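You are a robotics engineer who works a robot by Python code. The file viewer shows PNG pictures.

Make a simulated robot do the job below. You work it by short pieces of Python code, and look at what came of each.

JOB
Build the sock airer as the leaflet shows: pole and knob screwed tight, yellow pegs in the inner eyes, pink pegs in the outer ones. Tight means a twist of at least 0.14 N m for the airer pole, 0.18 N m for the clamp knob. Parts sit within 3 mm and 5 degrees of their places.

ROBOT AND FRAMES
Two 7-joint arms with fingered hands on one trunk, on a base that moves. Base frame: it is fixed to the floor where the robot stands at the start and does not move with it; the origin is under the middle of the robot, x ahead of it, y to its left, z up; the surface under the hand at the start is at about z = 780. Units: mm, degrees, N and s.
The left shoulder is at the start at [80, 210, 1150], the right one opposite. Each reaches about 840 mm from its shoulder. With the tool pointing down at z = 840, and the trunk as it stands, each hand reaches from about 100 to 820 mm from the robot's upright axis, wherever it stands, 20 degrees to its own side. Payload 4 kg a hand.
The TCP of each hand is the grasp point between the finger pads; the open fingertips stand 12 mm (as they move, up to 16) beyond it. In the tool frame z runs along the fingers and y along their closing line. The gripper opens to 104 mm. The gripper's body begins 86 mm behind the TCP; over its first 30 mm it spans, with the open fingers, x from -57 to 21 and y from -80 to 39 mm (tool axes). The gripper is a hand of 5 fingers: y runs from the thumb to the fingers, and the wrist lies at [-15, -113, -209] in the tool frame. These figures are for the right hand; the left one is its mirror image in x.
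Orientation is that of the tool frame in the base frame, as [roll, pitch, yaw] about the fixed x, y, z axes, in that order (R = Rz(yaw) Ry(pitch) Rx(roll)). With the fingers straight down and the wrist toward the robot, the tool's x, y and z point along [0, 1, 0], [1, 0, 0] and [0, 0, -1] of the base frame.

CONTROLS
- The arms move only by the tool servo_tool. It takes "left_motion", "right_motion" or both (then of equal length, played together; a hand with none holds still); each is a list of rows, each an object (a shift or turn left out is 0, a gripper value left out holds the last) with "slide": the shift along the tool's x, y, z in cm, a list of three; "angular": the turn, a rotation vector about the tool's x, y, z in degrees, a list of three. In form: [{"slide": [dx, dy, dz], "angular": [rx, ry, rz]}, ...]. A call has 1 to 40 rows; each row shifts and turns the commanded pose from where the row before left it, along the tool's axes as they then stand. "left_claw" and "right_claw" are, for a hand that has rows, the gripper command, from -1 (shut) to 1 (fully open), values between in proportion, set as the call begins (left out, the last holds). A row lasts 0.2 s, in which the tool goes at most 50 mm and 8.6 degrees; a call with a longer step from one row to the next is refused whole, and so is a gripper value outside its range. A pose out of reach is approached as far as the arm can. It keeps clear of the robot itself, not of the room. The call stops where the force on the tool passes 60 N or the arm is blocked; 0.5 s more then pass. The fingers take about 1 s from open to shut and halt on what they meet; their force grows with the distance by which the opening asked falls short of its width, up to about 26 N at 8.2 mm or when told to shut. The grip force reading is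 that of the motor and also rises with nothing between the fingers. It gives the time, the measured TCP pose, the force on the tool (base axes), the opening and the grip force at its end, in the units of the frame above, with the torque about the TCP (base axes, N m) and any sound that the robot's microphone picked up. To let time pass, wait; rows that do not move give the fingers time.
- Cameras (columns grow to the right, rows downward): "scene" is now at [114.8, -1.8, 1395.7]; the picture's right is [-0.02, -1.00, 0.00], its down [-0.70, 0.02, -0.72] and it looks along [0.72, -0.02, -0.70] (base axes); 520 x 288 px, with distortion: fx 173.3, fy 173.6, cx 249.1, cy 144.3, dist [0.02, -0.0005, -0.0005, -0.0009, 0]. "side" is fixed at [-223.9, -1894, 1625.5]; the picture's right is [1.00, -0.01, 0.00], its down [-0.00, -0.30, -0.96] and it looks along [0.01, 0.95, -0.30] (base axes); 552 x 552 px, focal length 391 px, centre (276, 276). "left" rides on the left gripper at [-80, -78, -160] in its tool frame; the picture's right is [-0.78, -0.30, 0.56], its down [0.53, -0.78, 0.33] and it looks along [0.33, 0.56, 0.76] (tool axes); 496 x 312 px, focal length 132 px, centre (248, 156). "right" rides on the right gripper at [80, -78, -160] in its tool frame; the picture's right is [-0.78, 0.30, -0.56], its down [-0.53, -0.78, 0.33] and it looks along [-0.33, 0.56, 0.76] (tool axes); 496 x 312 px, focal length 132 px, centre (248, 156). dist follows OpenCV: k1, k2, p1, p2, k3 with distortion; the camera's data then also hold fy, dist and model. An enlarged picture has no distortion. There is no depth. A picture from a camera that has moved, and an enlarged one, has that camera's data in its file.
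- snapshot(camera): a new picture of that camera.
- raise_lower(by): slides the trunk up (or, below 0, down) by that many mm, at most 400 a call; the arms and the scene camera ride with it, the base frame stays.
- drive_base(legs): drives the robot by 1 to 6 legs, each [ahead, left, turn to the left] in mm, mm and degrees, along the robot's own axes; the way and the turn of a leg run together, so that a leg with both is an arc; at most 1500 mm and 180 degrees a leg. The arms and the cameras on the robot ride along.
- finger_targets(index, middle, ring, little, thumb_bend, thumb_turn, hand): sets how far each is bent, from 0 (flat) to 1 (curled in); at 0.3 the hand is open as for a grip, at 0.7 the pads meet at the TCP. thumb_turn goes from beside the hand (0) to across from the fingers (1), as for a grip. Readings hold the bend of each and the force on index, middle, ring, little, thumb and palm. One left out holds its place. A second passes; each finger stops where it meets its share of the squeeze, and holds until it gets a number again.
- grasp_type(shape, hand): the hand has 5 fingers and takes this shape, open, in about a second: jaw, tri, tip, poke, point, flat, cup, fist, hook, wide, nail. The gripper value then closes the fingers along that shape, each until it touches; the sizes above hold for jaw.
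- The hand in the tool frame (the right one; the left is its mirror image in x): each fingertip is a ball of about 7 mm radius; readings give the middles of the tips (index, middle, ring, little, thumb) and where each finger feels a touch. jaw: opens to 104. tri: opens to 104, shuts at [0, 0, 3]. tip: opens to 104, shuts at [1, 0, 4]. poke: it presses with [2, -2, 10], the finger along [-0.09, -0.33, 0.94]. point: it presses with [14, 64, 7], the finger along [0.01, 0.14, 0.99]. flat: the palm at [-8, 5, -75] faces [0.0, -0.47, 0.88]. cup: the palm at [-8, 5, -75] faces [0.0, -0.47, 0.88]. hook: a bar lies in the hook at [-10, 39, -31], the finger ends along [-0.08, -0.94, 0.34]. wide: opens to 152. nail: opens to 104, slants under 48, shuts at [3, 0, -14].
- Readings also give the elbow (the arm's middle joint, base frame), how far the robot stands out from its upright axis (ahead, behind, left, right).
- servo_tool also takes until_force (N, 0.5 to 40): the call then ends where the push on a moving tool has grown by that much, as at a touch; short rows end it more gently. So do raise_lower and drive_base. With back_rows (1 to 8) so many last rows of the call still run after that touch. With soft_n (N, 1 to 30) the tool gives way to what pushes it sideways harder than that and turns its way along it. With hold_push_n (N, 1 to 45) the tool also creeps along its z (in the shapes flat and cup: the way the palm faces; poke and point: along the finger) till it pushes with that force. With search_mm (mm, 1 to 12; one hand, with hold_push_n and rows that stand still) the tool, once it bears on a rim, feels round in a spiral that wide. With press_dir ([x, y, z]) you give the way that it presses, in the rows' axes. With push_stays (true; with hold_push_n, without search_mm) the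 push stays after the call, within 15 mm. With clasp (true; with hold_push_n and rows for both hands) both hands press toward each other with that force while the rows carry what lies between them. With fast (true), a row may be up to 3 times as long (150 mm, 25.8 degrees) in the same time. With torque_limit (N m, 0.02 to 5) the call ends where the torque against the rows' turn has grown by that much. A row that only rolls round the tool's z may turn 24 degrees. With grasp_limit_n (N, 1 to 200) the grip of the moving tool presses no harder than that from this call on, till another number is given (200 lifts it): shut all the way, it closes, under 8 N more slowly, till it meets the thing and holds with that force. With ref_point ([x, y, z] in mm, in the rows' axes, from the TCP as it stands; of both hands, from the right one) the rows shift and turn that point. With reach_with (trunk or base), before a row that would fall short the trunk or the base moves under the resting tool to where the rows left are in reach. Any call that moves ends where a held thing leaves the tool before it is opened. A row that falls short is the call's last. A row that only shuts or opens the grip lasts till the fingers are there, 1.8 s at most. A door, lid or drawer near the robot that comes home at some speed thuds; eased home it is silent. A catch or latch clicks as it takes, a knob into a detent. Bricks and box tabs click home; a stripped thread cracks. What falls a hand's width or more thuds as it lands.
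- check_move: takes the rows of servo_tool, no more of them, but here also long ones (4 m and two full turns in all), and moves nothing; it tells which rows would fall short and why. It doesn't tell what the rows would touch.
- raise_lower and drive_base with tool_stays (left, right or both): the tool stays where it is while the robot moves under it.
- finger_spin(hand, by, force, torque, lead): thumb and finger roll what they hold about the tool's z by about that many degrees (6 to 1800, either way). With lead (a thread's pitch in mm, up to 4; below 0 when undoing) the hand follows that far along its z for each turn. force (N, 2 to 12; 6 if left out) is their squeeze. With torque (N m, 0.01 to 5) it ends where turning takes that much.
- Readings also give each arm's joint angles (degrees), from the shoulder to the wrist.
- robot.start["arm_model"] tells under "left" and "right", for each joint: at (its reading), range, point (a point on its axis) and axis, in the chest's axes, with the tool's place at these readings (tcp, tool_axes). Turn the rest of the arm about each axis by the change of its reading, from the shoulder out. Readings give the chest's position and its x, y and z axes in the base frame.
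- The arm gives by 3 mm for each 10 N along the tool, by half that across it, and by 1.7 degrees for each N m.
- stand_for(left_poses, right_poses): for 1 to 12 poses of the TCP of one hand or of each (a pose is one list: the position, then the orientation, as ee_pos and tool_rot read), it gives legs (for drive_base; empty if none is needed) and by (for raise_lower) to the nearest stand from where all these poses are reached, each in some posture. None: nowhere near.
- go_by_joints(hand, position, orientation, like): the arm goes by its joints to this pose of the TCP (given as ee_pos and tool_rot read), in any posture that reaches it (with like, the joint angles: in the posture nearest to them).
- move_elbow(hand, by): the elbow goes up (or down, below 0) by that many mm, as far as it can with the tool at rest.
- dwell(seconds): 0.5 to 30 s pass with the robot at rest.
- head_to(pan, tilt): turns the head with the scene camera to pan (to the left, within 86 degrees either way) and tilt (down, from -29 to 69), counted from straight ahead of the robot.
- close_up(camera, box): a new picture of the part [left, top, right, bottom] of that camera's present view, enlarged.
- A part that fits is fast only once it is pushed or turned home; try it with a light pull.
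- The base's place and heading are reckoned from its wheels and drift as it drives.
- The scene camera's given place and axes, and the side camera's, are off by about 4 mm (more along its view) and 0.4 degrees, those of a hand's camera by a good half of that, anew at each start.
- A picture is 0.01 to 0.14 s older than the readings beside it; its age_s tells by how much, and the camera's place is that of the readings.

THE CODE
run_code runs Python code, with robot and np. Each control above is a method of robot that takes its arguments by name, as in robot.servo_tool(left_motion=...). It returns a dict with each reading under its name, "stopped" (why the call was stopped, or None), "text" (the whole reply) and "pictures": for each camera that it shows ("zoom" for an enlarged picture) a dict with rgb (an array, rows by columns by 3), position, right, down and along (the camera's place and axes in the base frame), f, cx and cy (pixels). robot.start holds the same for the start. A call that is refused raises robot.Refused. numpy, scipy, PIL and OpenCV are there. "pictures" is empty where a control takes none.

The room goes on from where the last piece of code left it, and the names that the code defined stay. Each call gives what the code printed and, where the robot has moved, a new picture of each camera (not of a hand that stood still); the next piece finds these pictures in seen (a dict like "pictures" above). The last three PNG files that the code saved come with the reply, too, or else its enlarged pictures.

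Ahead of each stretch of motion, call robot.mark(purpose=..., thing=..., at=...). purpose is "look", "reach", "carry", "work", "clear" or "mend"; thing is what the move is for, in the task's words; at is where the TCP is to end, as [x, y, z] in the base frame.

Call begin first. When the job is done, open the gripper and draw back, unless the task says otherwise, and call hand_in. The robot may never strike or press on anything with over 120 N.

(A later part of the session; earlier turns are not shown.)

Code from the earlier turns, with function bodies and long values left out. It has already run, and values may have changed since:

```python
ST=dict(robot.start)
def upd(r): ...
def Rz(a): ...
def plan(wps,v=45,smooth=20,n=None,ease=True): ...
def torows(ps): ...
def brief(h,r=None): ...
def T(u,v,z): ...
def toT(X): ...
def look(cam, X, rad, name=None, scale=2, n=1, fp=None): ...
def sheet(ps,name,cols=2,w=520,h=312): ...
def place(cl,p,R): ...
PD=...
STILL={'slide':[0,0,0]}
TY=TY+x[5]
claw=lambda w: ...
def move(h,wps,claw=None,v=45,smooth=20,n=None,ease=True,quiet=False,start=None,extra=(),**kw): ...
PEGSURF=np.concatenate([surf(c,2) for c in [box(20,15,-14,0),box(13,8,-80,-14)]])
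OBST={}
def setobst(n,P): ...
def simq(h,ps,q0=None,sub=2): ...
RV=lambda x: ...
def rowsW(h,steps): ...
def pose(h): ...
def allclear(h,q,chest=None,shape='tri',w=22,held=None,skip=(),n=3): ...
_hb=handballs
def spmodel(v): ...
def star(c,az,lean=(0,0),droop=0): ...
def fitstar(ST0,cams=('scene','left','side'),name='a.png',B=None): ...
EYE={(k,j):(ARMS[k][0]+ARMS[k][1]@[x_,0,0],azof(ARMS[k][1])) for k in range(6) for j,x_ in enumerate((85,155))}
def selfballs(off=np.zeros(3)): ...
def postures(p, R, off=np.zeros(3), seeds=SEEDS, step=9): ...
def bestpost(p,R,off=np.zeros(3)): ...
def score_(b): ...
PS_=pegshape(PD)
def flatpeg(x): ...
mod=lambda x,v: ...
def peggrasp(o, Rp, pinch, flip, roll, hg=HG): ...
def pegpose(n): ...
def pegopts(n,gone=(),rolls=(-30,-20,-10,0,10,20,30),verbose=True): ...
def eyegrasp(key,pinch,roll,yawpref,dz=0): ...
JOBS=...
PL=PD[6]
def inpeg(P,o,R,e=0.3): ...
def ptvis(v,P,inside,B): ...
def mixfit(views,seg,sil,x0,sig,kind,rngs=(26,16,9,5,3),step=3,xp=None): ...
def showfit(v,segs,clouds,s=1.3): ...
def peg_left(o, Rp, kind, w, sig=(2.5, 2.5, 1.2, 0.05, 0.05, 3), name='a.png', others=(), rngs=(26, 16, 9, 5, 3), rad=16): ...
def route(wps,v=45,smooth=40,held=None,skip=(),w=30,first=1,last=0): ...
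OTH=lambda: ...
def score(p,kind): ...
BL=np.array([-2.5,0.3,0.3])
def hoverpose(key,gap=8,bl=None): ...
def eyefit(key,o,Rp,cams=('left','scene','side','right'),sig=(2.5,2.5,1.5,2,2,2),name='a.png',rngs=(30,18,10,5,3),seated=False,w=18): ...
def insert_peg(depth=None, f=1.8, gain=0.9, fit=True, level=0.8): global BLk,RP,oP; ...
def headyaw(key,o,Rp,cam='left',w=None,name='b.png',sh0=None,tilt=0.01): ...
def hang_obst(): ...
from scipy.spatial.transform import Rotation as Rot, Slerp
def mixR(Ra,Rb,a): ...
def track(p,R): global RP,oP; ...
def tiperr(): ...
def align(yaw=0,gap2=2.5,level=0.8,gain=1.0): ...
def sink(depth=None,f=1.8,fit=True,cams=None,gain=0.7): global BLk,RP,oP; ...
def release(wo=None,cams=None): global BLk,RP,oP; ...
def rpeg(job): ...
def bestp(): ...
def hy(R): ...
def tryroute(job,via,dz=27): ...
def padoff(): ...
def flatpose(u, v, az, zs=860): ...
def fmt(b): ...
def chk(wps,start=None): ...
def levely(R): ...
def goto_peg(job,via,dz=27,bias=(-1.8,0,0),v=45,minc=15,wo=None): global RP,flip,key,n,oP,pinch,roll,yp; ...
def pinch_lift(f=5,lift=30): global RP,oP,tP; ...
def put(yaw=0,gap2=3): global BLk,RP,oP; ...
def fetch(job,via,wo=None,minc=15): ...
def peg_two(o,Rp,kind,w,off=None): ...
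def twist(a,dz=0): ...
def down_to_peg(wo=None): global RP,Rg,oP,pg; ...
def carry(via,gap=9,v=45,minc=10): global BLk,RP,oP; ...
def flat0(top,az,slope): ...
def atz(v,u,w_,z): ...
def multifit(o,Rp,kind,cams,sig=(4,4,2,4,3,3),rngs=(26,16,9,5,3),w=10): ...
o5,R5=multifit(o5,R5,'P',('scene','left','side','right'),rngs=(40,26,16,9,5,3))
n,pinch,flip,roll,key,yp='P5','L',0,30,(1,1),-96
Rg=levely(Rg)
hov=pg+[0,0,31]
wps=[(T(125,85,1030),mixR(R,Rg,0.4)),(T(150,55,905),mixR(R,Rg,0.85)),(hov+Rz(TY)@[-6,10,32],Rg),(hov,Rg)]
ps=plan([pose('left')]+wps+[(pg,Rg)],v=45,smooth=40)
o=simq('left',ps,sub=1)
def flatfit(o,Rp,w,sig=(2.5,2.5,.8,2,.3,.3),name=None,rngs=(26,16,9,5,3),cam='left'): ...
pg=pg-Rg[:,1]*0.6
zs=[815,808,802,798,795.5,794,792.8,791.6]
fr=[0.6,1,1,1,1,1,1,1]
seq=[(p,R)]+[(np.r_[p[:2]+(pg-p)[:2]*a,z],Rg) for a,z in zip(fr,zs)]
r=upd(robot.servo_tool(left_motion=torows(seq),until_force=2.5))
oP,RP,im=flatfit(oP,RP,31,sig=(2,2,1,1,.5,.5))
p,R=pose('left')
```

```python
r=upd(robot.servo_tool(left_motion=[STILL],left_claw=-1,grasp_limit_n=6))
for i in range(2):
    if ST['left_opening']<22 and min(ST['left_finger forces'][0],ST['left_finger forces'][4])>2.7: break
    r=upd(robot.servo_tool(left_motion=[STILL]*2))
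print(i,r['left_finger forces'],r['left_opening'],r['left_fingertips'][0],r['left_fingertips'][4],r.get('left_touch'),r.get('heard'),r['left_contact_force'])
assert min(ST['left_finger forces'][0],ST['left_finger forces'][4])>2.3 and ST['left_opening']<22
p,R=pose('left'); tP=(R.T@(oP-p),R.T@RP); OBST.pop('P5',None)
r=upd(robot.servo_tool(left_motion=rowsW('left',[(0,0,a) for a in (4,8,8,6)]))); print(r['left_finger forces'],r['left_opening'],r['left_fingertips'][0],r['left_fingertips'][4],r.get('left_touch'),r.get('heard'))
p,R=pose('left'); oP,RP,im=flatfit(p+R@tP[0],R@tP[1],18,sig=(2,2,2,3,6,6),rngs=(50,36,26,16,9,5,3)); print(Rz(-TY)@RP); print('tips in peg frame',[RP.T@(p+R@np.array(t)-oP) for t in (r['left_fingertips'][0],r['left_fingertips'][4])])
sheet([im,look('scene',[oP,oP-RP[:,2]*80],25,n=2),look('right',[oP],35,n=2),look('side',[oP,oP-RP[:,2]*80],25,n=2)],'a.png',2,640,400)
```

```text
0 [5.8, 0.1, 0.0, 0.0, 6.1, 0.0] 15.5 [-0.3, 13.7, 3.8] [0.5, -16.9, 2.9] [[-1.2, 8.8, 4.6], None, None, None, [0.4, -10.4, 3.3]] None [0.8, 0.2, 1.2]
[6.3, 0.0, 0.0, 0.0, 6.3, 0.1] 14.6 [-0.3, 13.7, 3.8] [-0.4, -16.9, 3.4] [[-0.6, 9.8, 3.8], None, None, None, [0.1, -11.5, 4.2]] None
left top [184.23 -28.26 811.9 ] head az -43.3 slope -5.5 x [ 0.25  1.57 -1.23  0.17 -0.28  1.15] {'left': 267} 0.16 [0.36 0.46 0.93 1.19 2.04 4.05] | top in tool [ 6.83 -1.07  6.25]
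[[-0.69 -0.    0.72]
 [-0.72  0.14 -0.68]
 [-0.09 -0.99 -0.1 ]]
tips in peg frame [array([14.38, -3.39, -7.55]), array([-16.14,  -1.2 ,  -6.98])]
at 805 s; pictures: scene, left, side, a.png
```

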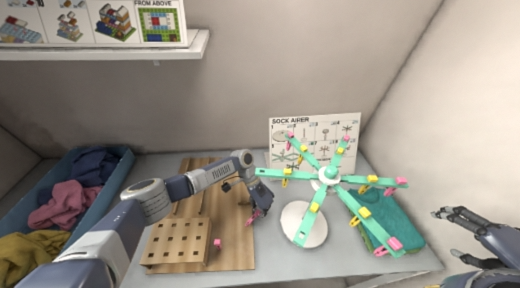

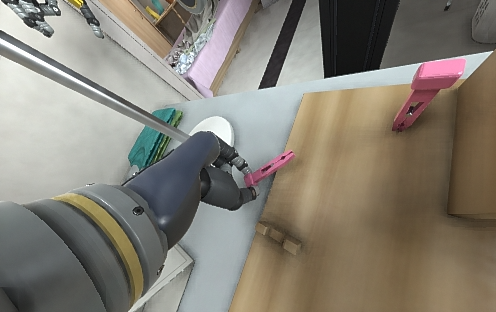

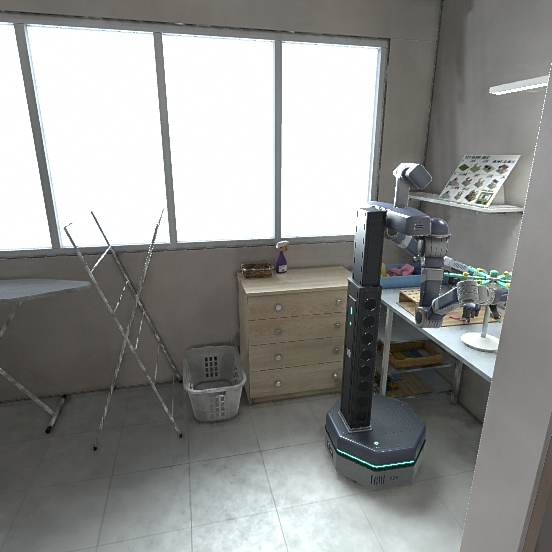

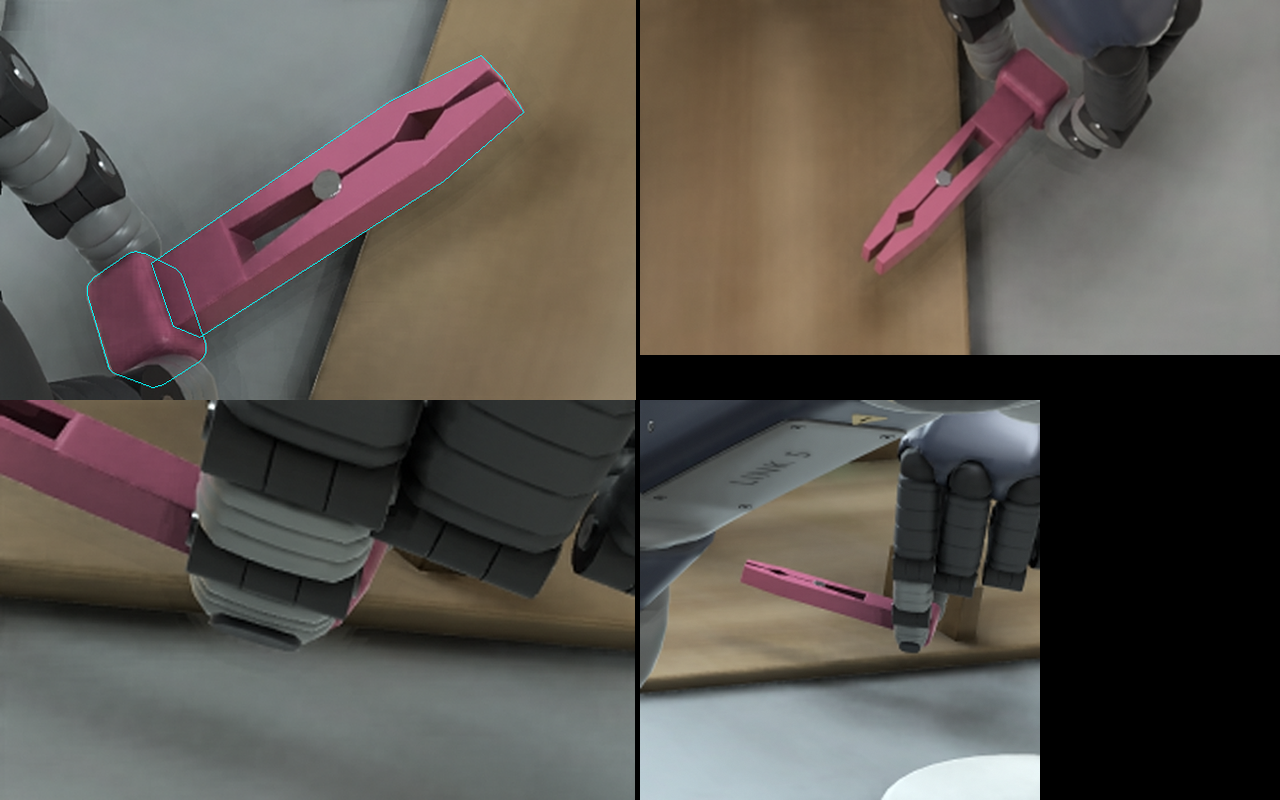

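```python
p,R=pose('left'); tP=(R.T@(oP-p),R.T@RP)
oL,RL=flatpose(132,214,25); Rl=levely(RL@tP[1].T); pL=oL-Rl@tP[0]; print(toT(pL),hy(Rl),np.degrees(Rz(-TY)@Rl[:,2]))
wps=[(p+Rz(TY)@[-3,12,32],mixR(R,Rl,0.05)),(T(175,80,895),mixR(R,Rl,0.45)),(pL+Rz(TY)@[10,-25,32],mixR(R,Rl,0.97)),(pL+[0,0,9],Rl)]
ok,c=route(wps,v=38,held=PEGSURF@tP[1].T+tP[0],w=18,last=2); assert ok and c>12
robot.mark(purpose='mend',thing='fallen pink peg, laid on the rack to regrip its head',at=pL.tolist())
r=move('left',wps,v=38,smooth=40); assert not r['stopped']; print(r['left_fingertips'][0],r['left_fingertips'][4],r.get('left_touch'),r.get('heard'))
p,R=pose('left'); oP,RP,im=flatfit(p+R@tP[0],R@tP[1],18,sig=(2,2,1.5,3,6,6),rngs=(40,26,16,9,5,3)); print(Rz(-TY)@RP)
sheet([im,look('scene',[oP,oP-RP[:,2]*80],32,n=2)],'a.png',2,640,400)
```

```text
[125.65 210.07 873.48] -66.52530816093933 [  4.99   2.17 -57.04]
13 rows; every row is in reach | e 0.0 end q [  92.   48. -106.  114.   67.  -64.  -46.] elbow [-183.  460. 1054.] [(24, 'P2', 'held', 9), (24, 'rack', 'held', 10), (35, 'rails', 'thumbtip', 1), (50, 'table', 'held', 1), (57, 'placed', 'wrist', 1)]
13 rows; err [-0.97 -1.67 -0.59] [-0.44  0.48  0.05]
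left t 808.0 pos [664.8, 145.5, 881.6] rot [179.9, -4.8, 33.4] F [-0.1, 0.4, -0.8] T [0.0, -0.01, 0.03] open 14.0 grip 5.8 ff [5.8, 0.0, 0.0, 0.1, 5.8, 0.0] q [91.2, 48.1, -106.8, 113.0, 67.5, -62.7, -45.8] elbow [318.1, 341.5, 1055.8] stopped None
  > left joints allow a turn about the tool's z of: [200.0, -190.0]
[0.1, 14.8, 3.9] [-1.4, -15.0, 3.6] [[-0.7, 9.5, 4.2], None, None, None, [-1.3, -10.2, 2.6]] None
left top [131.1  211.87 875.52] head az 28.5 slope 0.2 x [ 1.83 -2.39  0.66  3.55 -2.26 -0.53] {'left': 248} 0.26 [0.48 0.36 0.88 1.22 1.9  4.  ] | top in tool [ 6.89 -0.34  6.97]
[[ 0.48 -0.03  0.88]
 [-0.88  0.07  0.48]
 [-0.07 -1.    0.  ]]
at 808 s; pictures: scene, left, side, a.png
```

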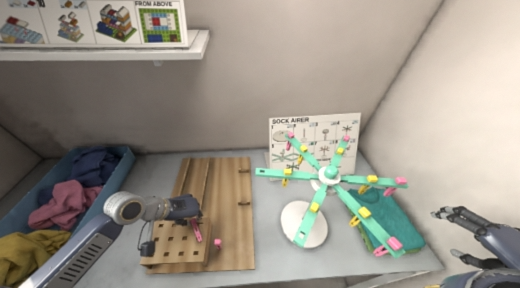

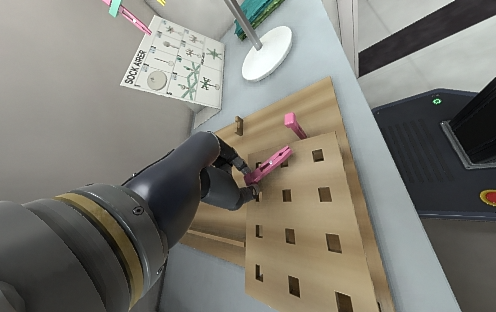

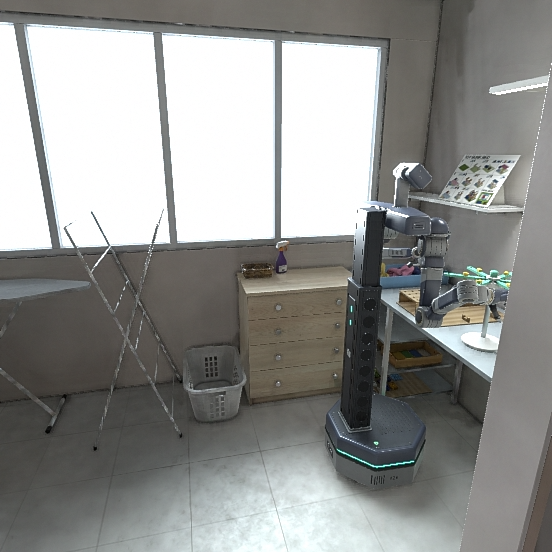

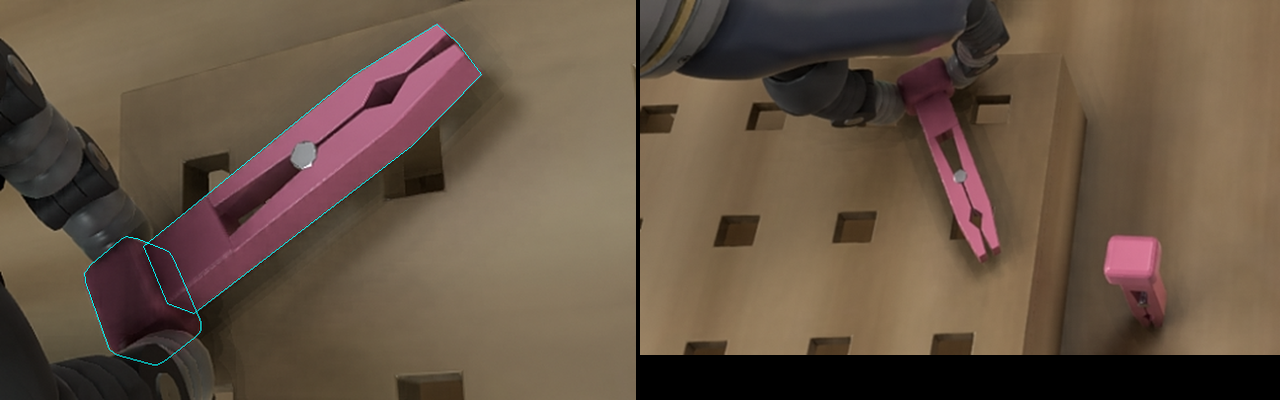

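```python
p,R=pose('left'); print(toT(p),ST['left_opening'],ST['left_finger forces'])
assert abs(p[2]-881.6)<1.5 and ST['left_opening']>10
d=Rz(TY)@np.array([1.5,3,0.]); Q=Rot.from_rotvec(np.radians(2.2)*R[:,1]).as_matrix()
if (Q@RP[:,2])[2]<RP[2,2]: Q=Q.T
seq=[(p,R),(p+d*0.6+[0,0,-2.5],mixR(R,Q@R,0.6)),(p+d+[0,0,-5],Q@R),(p+d+[0,0,-6.3],Q@R),(p+d+[0,0,-7.3],Q@R)]
r=upd(robot.servo_tool(left_motion=torows(seq),until_force=3)); brief('left')
p2,R2=pose('left')
if p2[2]<877:
    r=upd(robot.servo_tool(left_motion=[STILL],left_claw=claw(34))); brief('left'); print(r['left_fingertips'][0],r['left_fingertips'][4],r.get('left_touch'),r.get('heard'))
oP,RP=flatpose(*toT(oP+p2-p)[:2],28); oP,RP,im=flatfit(oP,RP,ST['left_opening'],sig=(2.5,2.5,1,3,1,1),rngs=(40,26,16,9,5,3))
sheet([im,look('scene',[oP,oP-RP[:,2]*80],32,n=2)],'a.png',2,640,400)
```

```text
[124.41 208.59 881.89] 14.0 [5.8, 0.0, 0.0, 0.1, 5.8, 0.0]
left t 809.1 pos [665.1, 149.2, 875.3] rot [179.7, -7.3, 33.4] F [-0.1, 0.2, 0.0] T [0.03, 0.0, -0.04] open 16.6 grip 6.1 ff [6.1, 0.0, 0.0, 0.0, 5.8, 0.1] q [93.7, 47.6, -109.5, 113.3, 65.2, -60.2, -47.6] elbow [308.1, 336.2, 1054.2] stopped None
left t 810.6 pos [665.1, 149.1, 875.2] rot [179.7, -7.3, 33.4] F [0.1, -0.2, -0.2] T [-0.01, -0.02, 0.02] open 33.7 grip 0.1 ff [0.0, 0.0, 0.0, 0.1, 0.0, 0.0] q [93.7, 47.6, -109.5, 113.3, 65.2, -60.3, -47.6] elbow [308.1, 336.2, 1054.2] stopped None
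[0.2, 23.6, 4.7] [0.1, -25.0, 2.4] None None
left top [132.15 216.42 868.33] head az 25.9 slope 3.2 x [-0.76  1.95  0.27 -2.08  0.27  0.09] {'left': 261} 0.22 [0.49 0.21 0.65 0.52 0.87 0.97] | top in tool [ 6.93 -1.21  7.78]
at 811 s; pictures: scene, left, side, a.png
```

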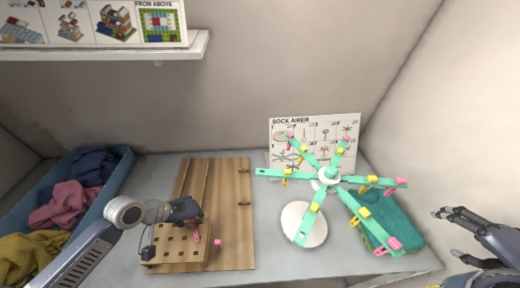

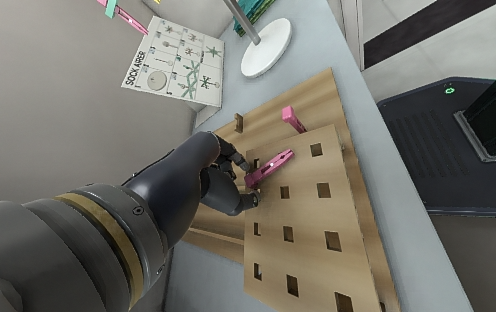

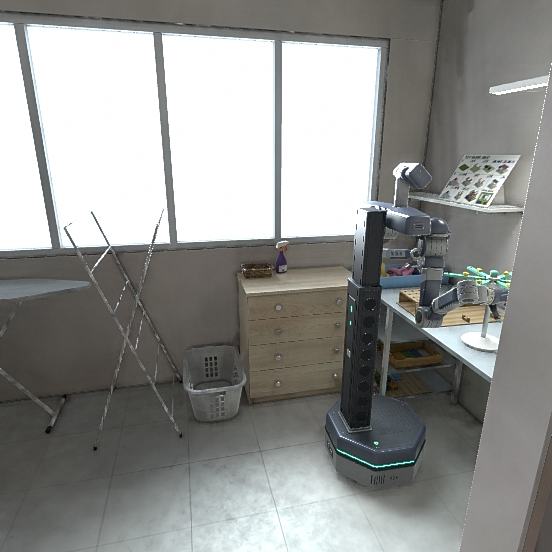

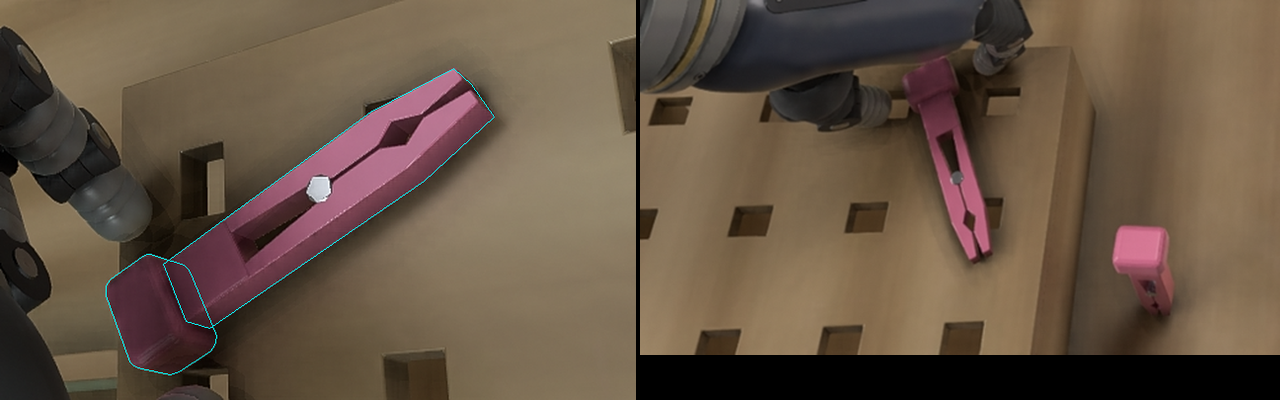

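```python
setobst('P5',toT(oP)+PEGSURF@(Rz(-TY)@RP).T); HG7=7.3
roll=28; pg,Rg=peggrasp(oP,RP,'L',0,roll,hg=HG7); Rg=levely(Rg); p,R=pose('left'); hov=pg+[0,0,16]
wps=[(p+[0,0,12],mixR(R,Rg,0.12)),((p+hov)/2+[0,0,11],mixR(R,Rg,0.55)),(hov+[0,0,2],mixR(R,Rg,0.93)),(hov,Rg)]
ok,c=route(wps,w=34,first=1,smooth=15); assert ok and c>3
robot.mark(purpose='reach',thing='pink peg',at=pg.tolist())
r=move('left',wps,v=45,smooth=15); print(r['left_fingertips'][0],r['left_fingertips'][4],r.get('left_touch'),r.get('heard'))
oP,RP,im=flatfit(oP+Rz(TY)@[-2,-2,0],RP,34,sig=(3,3,1,2,1,1)); print(padoff())
sheet([im,look('scene',[oP,oP-RP[:,2]*80],32,n=2)],'a.png',2,640,400)
```

```text
11 rows; every row is in reach | e 0.3 end q [ 54.  51. -85.  54. 115. -98. -44.] elbow [ -40.  434. 1064.] [(7, 'P5', 'thumbtip', 1), (13, 'rack', 'thumbtip', 1), (59, 'rails', 'curled', 10), (81, 'P2', 'indextip', 1)]
11 rows; err [0.03 1.21 0.76] [-0.18  0.17  0.19]
left t 813.3 pos [668.8, 150.1, 885.8] rot [179.9, 59.0, 35.9] F [0.7, -0.3, 0.1] T [0.0, -0.01, 0.02] open 33.7 grip 0.1 ff [0.0, 0.0, 0.1, 0.0, 0.0, 0.0] q [54.4, 50.7, -83.9, 54.2, 114.6, -99.0, -44.1] elbow [462.5, 337.8, 1061.5] stopped None
  > left joints allow a turn about the tool's z of: [30.0, -180.0]
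[0.2, 23.6, 4.7] [0.1, -25.0, 2.4] None None
left top [129.83 216.46 868.34] head az 25.5 slope 3.0 x [-0.81  2.15  0.19 -0.39 -0.29 -0.05] {'left': 252} 0.28 [0.25 0.61 0.77 0.31 0.52 0.94] | top in tool [16.33 -1.    8.06]
[13.5  -0.16  9.86]
at 813 s; pictures: scene, left, side, a.png
```

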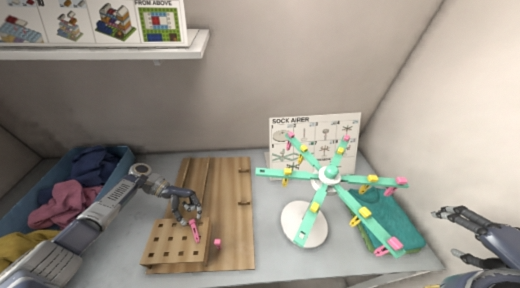

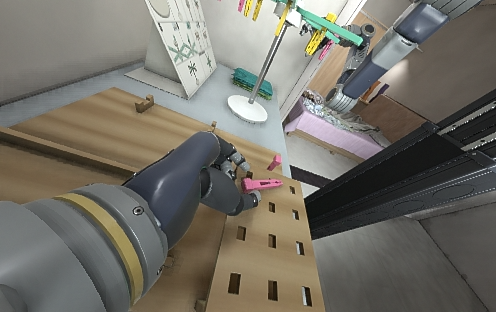

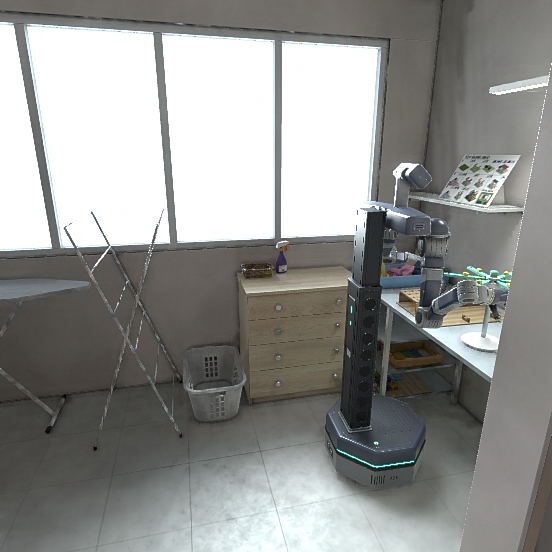

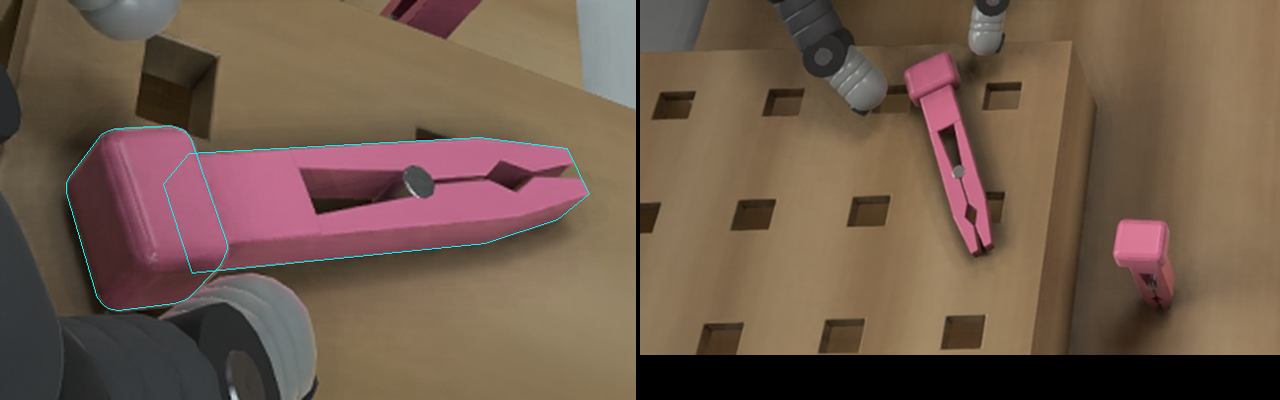

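```python
pg,_=peggrasp(oP,RP,'L',0,roll,hg=7.8); pg=pg+[0,0,1.3]; p,R=pose('left'); d=pg-p
seq=[(p,R)]+[(p+np.r_[d[:2]*a,d[2]*b],Rg) for a,b in ((0.7,0.2),(1,0.5),(1,0.75),(1,0.9),(1,1))]
r=upd(robot.servo_tool(left_motion=torows(seq),until_force=2.5)); brief('left'); print(r['left_fingertips'][0],r['left_fingertips'][4],r.get('left_touch'),r.get('heard'))
oP,RP,im=flatfit(oP,RP,33,sig=(2,2,1,1,.5,.5)); p,R=pose('left')
def tipsin():
    p,R=pose('left'); return [RP.T@(p+R@np.array(ST['left_fingertips'][i])-oP) for i in (0,4)]
print('tips in peg frame',tipsin())
sheet([im,look('scene',[oP,oP-RP[:,2]*30],25,n=2)],'a.png',2,640,400)
```

```text
left t 814.9 pos [665.5, 148.7, 873.0] rot [179.9, 58.7, 35.7] F [0.2, -0.4, 0.5] T [0.0, 0.0, -0.04] open 34.1 grip 0.1 ff [0.0, 0.2, 0.0, 0.1, 0.5, 0.0] q [54.1, 50.2, -85.6, 52.7, 115.0, -97.8, -46.3] elbow [462.7, 336.7, 1058.3] stopped stopped in row 5 (left hand): the force on the tool changed by as much as was asked; the commanded pose now lies on the row's line, as far along as the tool got
[0.2, 23.6, 4.7] [0.1, -25.0, 2.4] [None, None, None, None, [4.4, -27.3, 11.7]] None
left top [128.52 216.22 868.18] head az 25.8 slope 3.2 x [-1.17 -0.56 -0.32  0.23  0.26  0.  ] {'left': 297} 0.28 [0.22 0.51 0.62 0.23 0.35 0.49] | top in tool [ 5.65 -1.18 -2.54]
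tips in peg frame [array([24.81, -1.44, -8.89]), array([-23.8 ,  -2.54,  -7.04])]
at 815 s; pictures: scene, left, side, a.png
```

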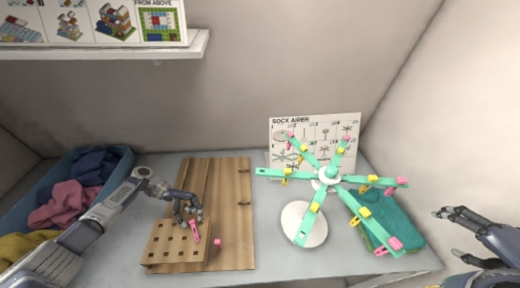

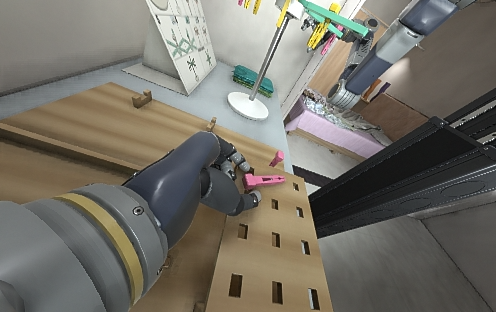

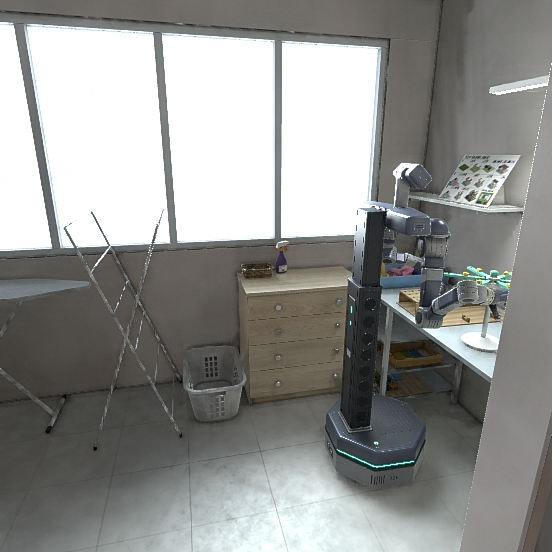

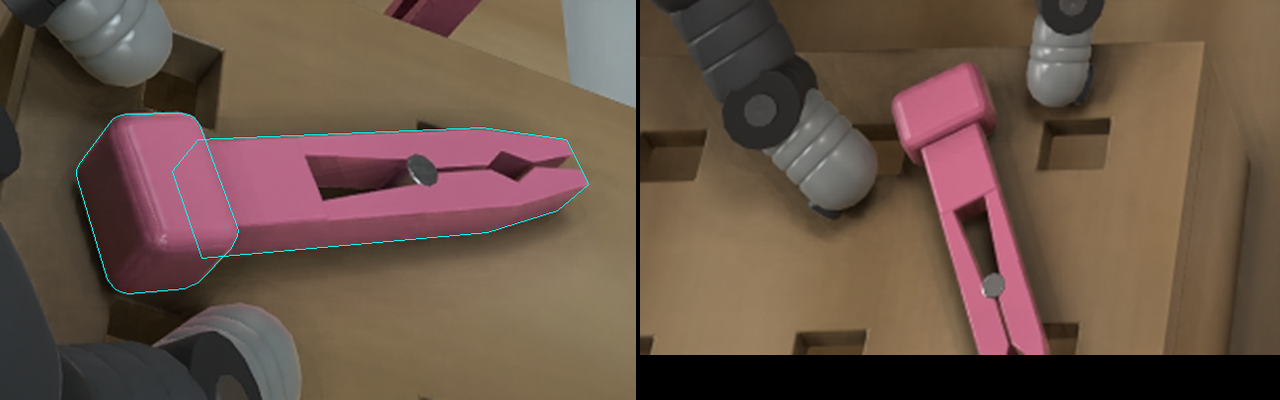

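```python
r=upd(robot.servo_tool(left_motion=[STILL],left_claw=-1,grasp_limit_n=6))
for i in range(2):
    if ST['left_opening']<22 and min(ST['left_finger forces'][0],ST['left_finger forces'][4])>2.7: break
    r=upd(robot.servo_tool(left_motion=[STILL]*2))
print(i,r['left_finger forces'],r['left_opening'],r['left_fingertips'][0],r['left_fingertips'][4],r.get('left_touch'),r.get('heard'))
assert min(ST['left_finger forces'][0],ST['left_finger forces'][4])>2.3
p,R=pose('left'); tP=(R.T@(oP-p),R.T@RP); OBST.pop('P5',None)
robot.mark(purpose='carry',thing='pink peg into its eye',at=eyegrasp(key,pinch,roll,yp)[0].tolist())
r=upd(robot.servo_tool(left_motion=rowsW('left',[(0,0,a) for a in (4,9,7)]))); print(r['left_finger forces'],r['left_opening'],r['left_fingertips'][0],r['left_fingertips'][4],r.get('left_touch'),r.get('heard'))
p,R=pose('left'); oP,RP,im=peg_left(p+R@tP[0],R@tP[1],'P',20,sig=(1.5,1.5,1.5,6,6,6),name=None,rngs=(50,36,26,16,9,5,3),rad=22,others=OTH()); print(R.T@RP,tipsin())
sheet([im,look('scene',[oP,oP-RP[:,2]*80],32,n=2)],'a.png',2,640,400)
tP=(R.T@(oP-p),R.T@RP); hp=hoverpose(key,10); Rh=hp[1]; print(toT(hp[0]),hy(Rh))
via=[(p+[0,0,35],mixR(R,Rh,0.2)),(T(150,160,1010),mixR(R,Rh,0.62)),(T(163,90,1140),mixR(R,Rh,0.92)),(T(167,30,1205),Rh)]
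wps=via+[(hp[0]+[0,0,16],hp[1]),hp,(hp[0]-[0,0,75],hp[1])]
route(wps,held=PEGSURF@tP[1].T+tP[0],w=20,last=4)
ps=plan([pose('left')]+wps,v=45,smooth=40); o=simq('left',ps,sub=1)
for a in o[8::2]: print(np.round(a[0]),np.round(a[2]),round(a[1],1))
```

```text
1 [2.8, 0.0, 0.0, 0.0, 2.9, 0.1] 13.7 [-0.8, 12.7, 5.6] [0.3, -19.0, 3.4] [[-1.0, 7.2, 5.2], None, None, None, [-0.3, -12.3, 3.9]] None
[2.9, 0.0, 0.1, 0.0, 2.7, 0.0] 13.7 [-0.8, 12.7, 5.6] [0.3, -19.0, 3.4] [[-0.2, 6.6, 4.7], None, None, None, [0.4, -12.2, 3.0]] None
peg: pad point in tool [ 3.63 -1.85  4.54] top [131.03 217.03 888.36] az -64.8 lean [51.68 24.39] {'left': 227} 0.15 [0.22 0.78 1.03 0.58 0.37 2.83]
[[-0.02  0.89  0.46]
 [ 1.    0.02  0.01]
 [ 0.    0.46 -0.89]] [array([14.64, -3.19, -8.79]), array([-17.08,  -3.8 ,  -6.7 ])]
[ 160.58  -22.71 1181.57] -95.71357456904057
17 rows; every row is in reach | e 0.1 end q [ 28.  84. -75. 115.  74. -64. -16.] elbow [  94.  390. 1217.] [(24, 'rack', 'held', 1), (44, 'placed', 'held', 12), (52, 'P2', 'held', 1), (91, 'rails', 'curled', 1), (107, 'table', 'held', 2)]
[ 59.  65. -74. 107.  99. -80. -42.] [ -38.  475. 1120.] 0.0
[ 51.  75. -66. 114.  96. -76. -35.] [   8.  469. 1167.] 0.0
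[ 39.  88. -59. 113.  94. -75. -26.] [  64.  434. 1232.] 0.0
[ 27.  90. -68. 113.  82. -68. -17.] [  98.  387. 1245.] 0.0
[ 28.  84. -75. 115.  74. -64. -16.] [  94.  390. 1217.] 0.0
at 817 s; pictures: scene, left, side, a.png
```

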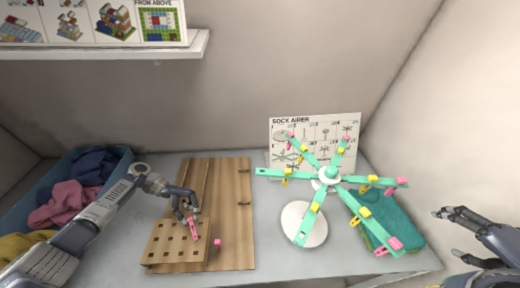

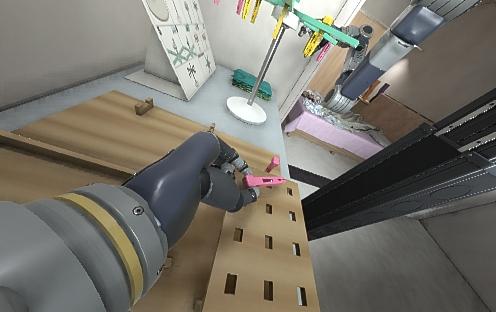

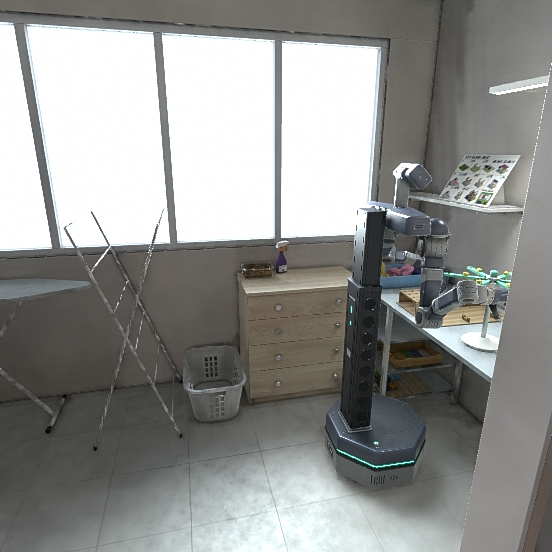

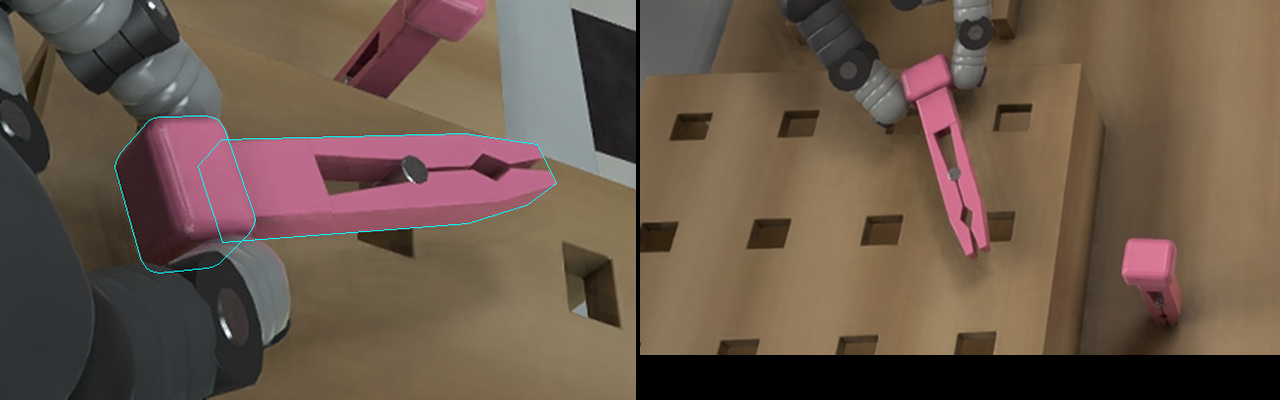

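```python
r=move('left',via+[(hp[0]+[0,0,16],hp[1]),hp],v=36,smooth=40); assert not r['stopped']; print(r['left_fingertips'][0],r['left_fingertips'][4],r.get('heard'))
p,R=pose('left'); oP,RP,im=peg_left(p+R@tP[0],R@tP[1],'P',20,sig=(1.2,1.2,1.2,6,6,3),name=None,rngs=(50,36,26,16,9,5,3),rad=24); tP=(R.T@(oP-p),R.T@RP)
CAMS=('left','scene','side','right'); oP,RP,BLk=eyefit(key,oP-BL,RP,cams=CAMS); yw=headyaw(key,oP,RP,name=None)[0]
```

```text
19 rows; err [-3.13 -2.04 -1.13] [0.12 0.06 0.27]
left t 821.8 pos [737.0, -78.4, 1181.1] rot [179.4, -27.1, 4.7] F [0.9, 0.3, 0.3] T [-0.02, -0.02, 0.04] open 14.3 grip 3.3 ff [2.6, 0.0, 0.1, 0.0, 2.7, 0.0] q [25.3, 93.6, -64.2, 111.2, 85.1, -71.1, -15.6] elbow [617.0, 306.6, 1262.4] stopped None
  > left joints allow a turn about the tool's z of: [110.0, -100.0]
[-1.1, 13.6, 4.3] [-1.1, -19.5, 2.7] None
peg: pad point in tool [ 3.38 -2.31  4.51] top [ 162.57  -22.41 1183.95] az -95.7 lean [ 1.54 -0.17] {'left': 229} 0.2 [0.86 0.43 0.54 0.54 0.33 2.15]
tip-eye (out,left,up) [-0.73  8.37  7.77] top-eye [-0.09  7.1  87.49] axis at eye [-0.79  8.49] lean [ 0.46 -0.91] yaw 1.6
   {'left': 174, 'scene': 138, 'side': 109} {'left': 237, 'scene': 167, 'side': 160} 0.47 sd [0.5  0.26 0.57 0.29 0.2  1.14] shifts [ 2.79 -0.59  1.59  1.31  0.08  0.92  1.38 -0.62  0.47]
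left (1, 1) yaw 1.4 top-eye [-0.11  7.12 87.5 ] {} {'left': 170} 0.31 sd 0.45
at 822 s; pictures: scene, left, side, a.png
```

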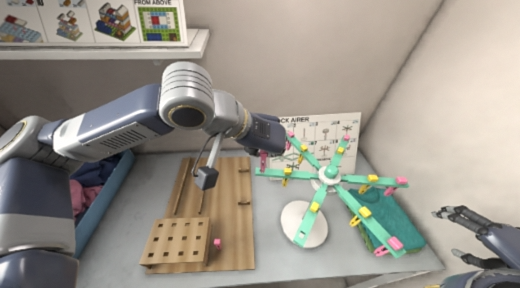

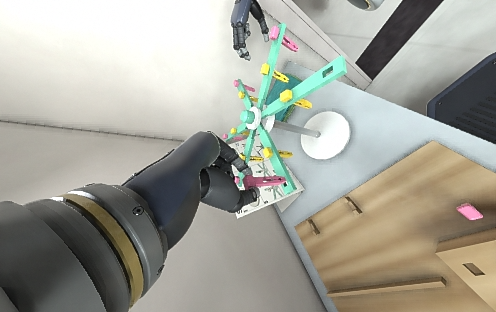

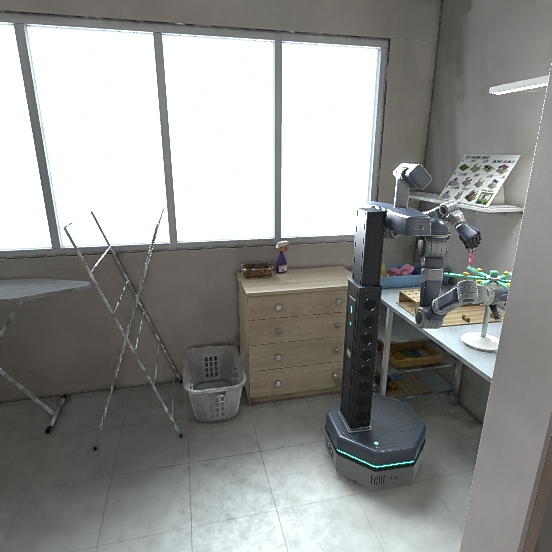

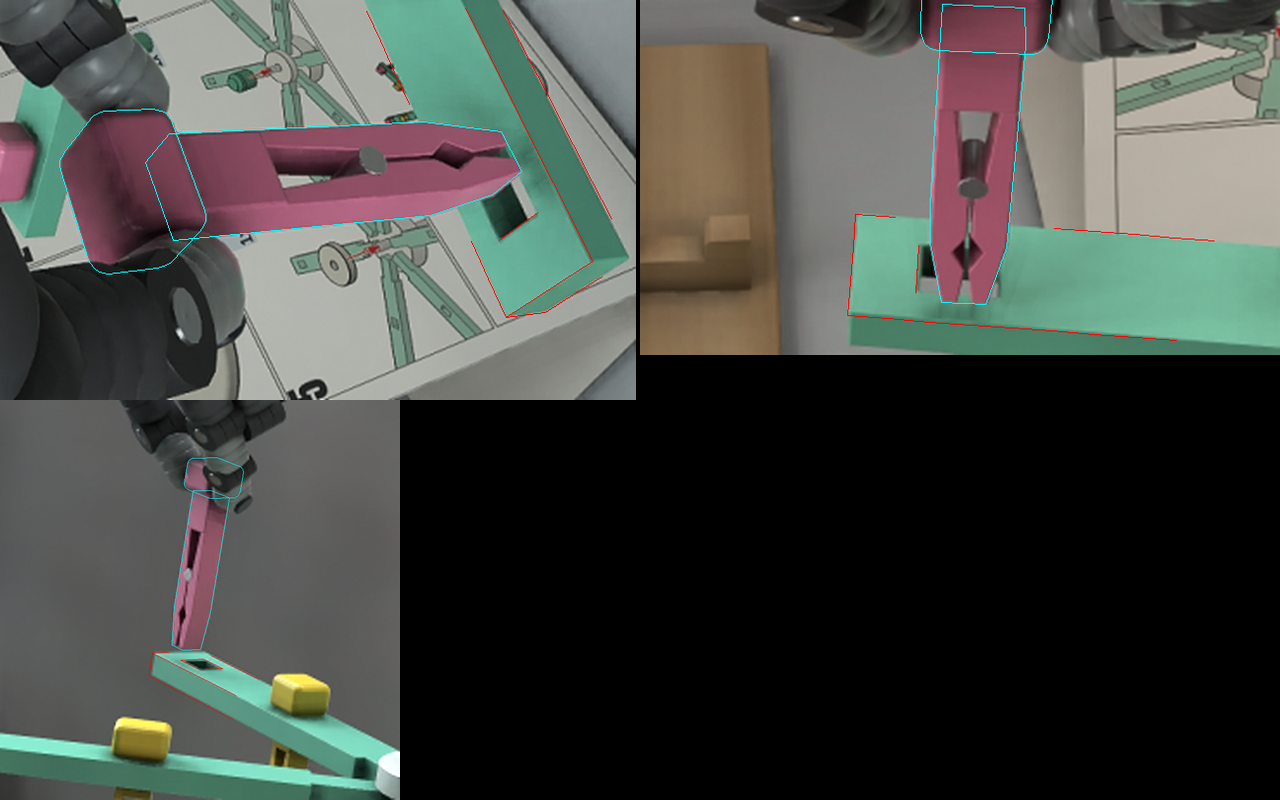

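```python
align(1.4,gap2=3.5,gain=0.92); oP,RP,BLk=eyefit(key,oP,RP,cams=CAMS); e=tiperr()
if abs(e[1])<2 and abs(e[0])<3 and e[2]>1.5: sink(depth=8,gain=0.85,f=1.5); print(headyaw(key,oP,RP,name=None)[0])
```

```text
align rv [ 0.   0.  -1.4] tip now [1.41 0.29 2.21] None [-1.1, 13.6, 4.3] [-1.1, -19.5, 2.7]
tip-eye (out,left,up) [0.43 0.17 3.4 ] top-eye [ 1.15 -1.25 83.12] axis at eye [0.4  0.23] lean [ 0.51 -1.02] yaw 0.5
   {'left': 159, 'scene': 131, 'side': 83} {'left': 246, 'scene': 164, 'side': 166} 0.5 sd [0.51 0.25 0.58 0.29 0.2  1.08] shifts [ 2.45  0.27  0.16  1.12 -0.    0.79  1.44 -0.6   0.69]
4 rows; sank 11.9 of 11.4 side err [ 1.07 -1.62] None [-0.4, -0.3, 0.4] [2.6, 0.0, 0.0, 0.0, 2.8, 0.0] [[-1.1, 6.4, 4.6], None, None, None, [-0.9, -13.5, 2.8]] None
tip-eye (out,left,up) [-0.26 -0.86 -8.65] top-eye [ 0.32 -1.98 71.08] axis at eye [-0.19 -0.98] lean [ 0.41 -0.81] yaw 0.2
   {'left': 189, 'scene': 171, 'side': 72} {'left': 204, 'scene': 148, 'side': 128} 0.48 sd [0.51 0.25 0.59 0.37 0.22 1.11] shifts [ 3.71 -1.15  0.88  1.47 -0.02  0.99  1.22 -0.49  0.6 ]
left (1, 1) yaw -0.4 top-eye [ 0.31 -1.94 71.09] {} {'left': 131} 0.37 sd 0.89
-0.3777710141568491
at 824 s; pictures: scene, left, side, a.png
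```

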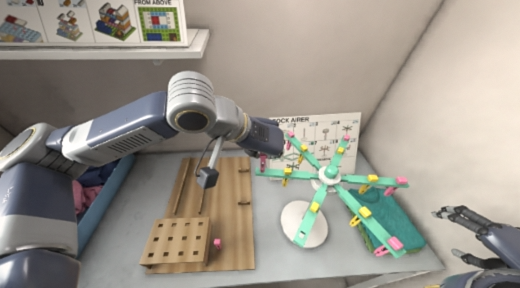

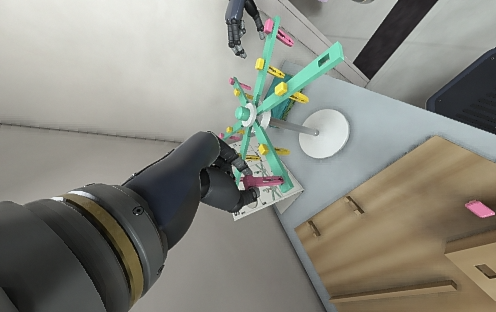

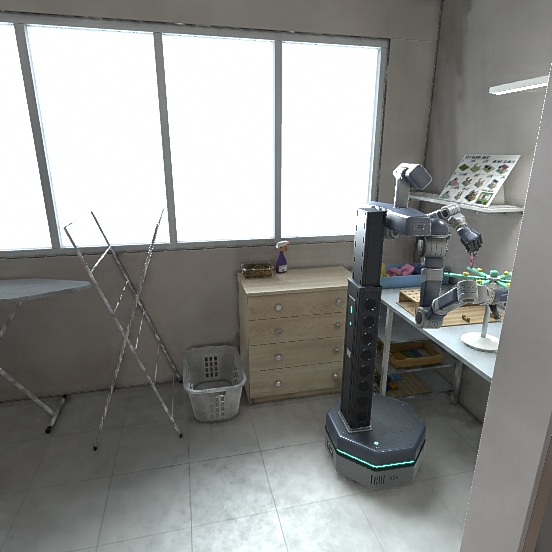

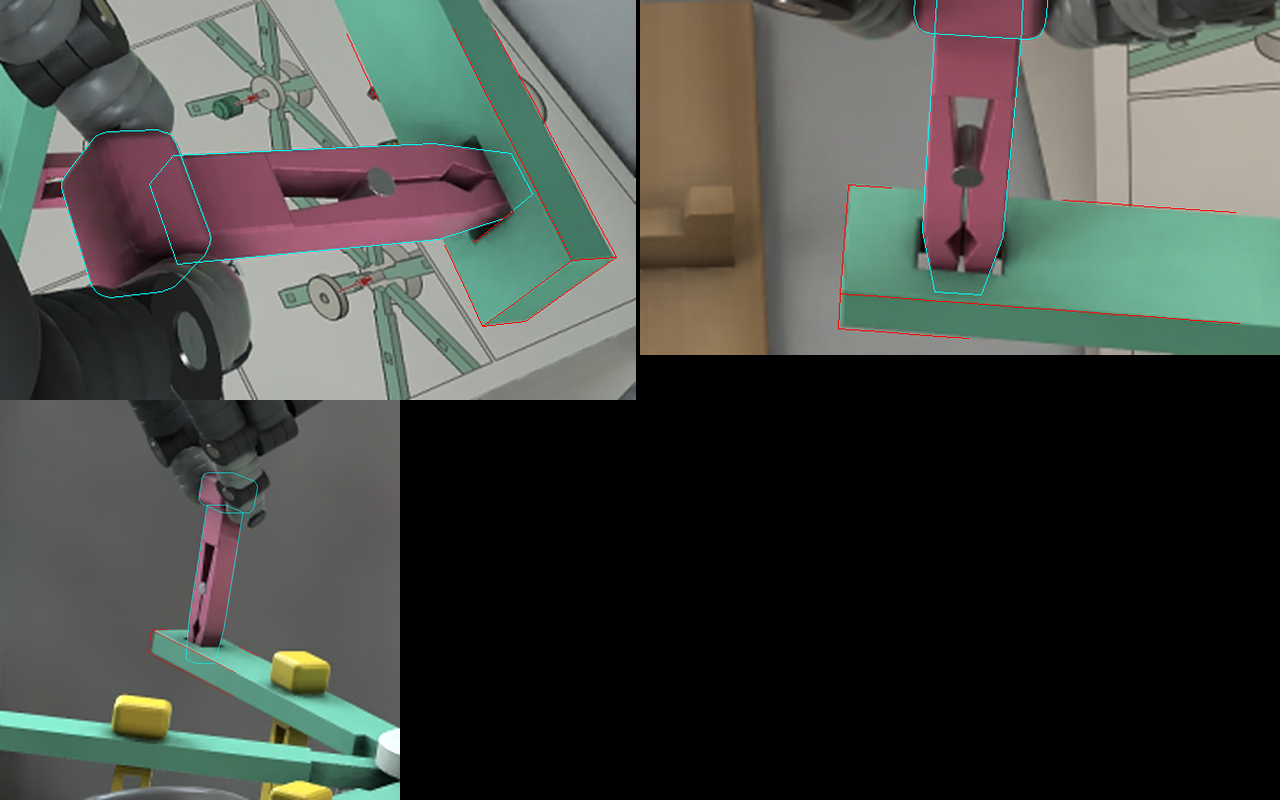

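```python
e_,az=EYE[key]; p,R=pose('left'); L=oP[2]-e_[2]-PD[2]+0.5; exy=-(oP-e_)[:2]*0.9
zs=list(np.arange(4,L-8,5))+[L-6.5,L-4.5,L-2.5,L]
ps=[(p,R)]+[(p+np.r_[exy*min(a/40,1),-a],R) for a in zs]
r=upd(robot.servo_tool(left_motion=torows(ps),until_force=1.8)); print(p[2]-pose('left')[0][2],L,r['stopped'] and r['stopped'][:22],r['left_contact_force'],r['left_finger forces'],r.get('left_touch'),r.get('heard'))
track(p,R); oP,RP,BLk=eyefit(key,oP,RP,cams=CAMS,seated=True); print(headyaw(key,oP,RP,name=None)[0])
```

```text
52.700000000000045 57.8213799045911 stopped in row 14 (lef [0.0, 1.3, 0.7] [3.4, 0.0, 0.0, 0.0, 3.6, 0.0] [[-1.0, 8.1, 6.3], None, None, None, [-2.0, -14.3, 3.7]] None
tip-eye (out,left,up) [ -1.4    0.33 -61.77] top-eye [ 0.09 -0.77 17.95] axis at eye [-0.25 -0.52] lean [ 1.07 -0.78] yaw 0.4
   {'left': 142, 'scene': 166, 'side': 67} {'left': 164, 'scene': 91, 'side': 48} 0.31 sd [0.55 0.35 0.49 0.43 0.32 1.25] shifts [ 1.49 -0.31  1.41  1.06 -0.29  0.76  0.97 -0.32  0.69]
left (1, 1) yaw 0.5 top-eye [ 0.09 -0.7  17.96] {'left': 37} {'left': 170} 0.32 sd 0.47
0.4597081672956733
at 827 s; pictures: scene, left, side, a.png
```

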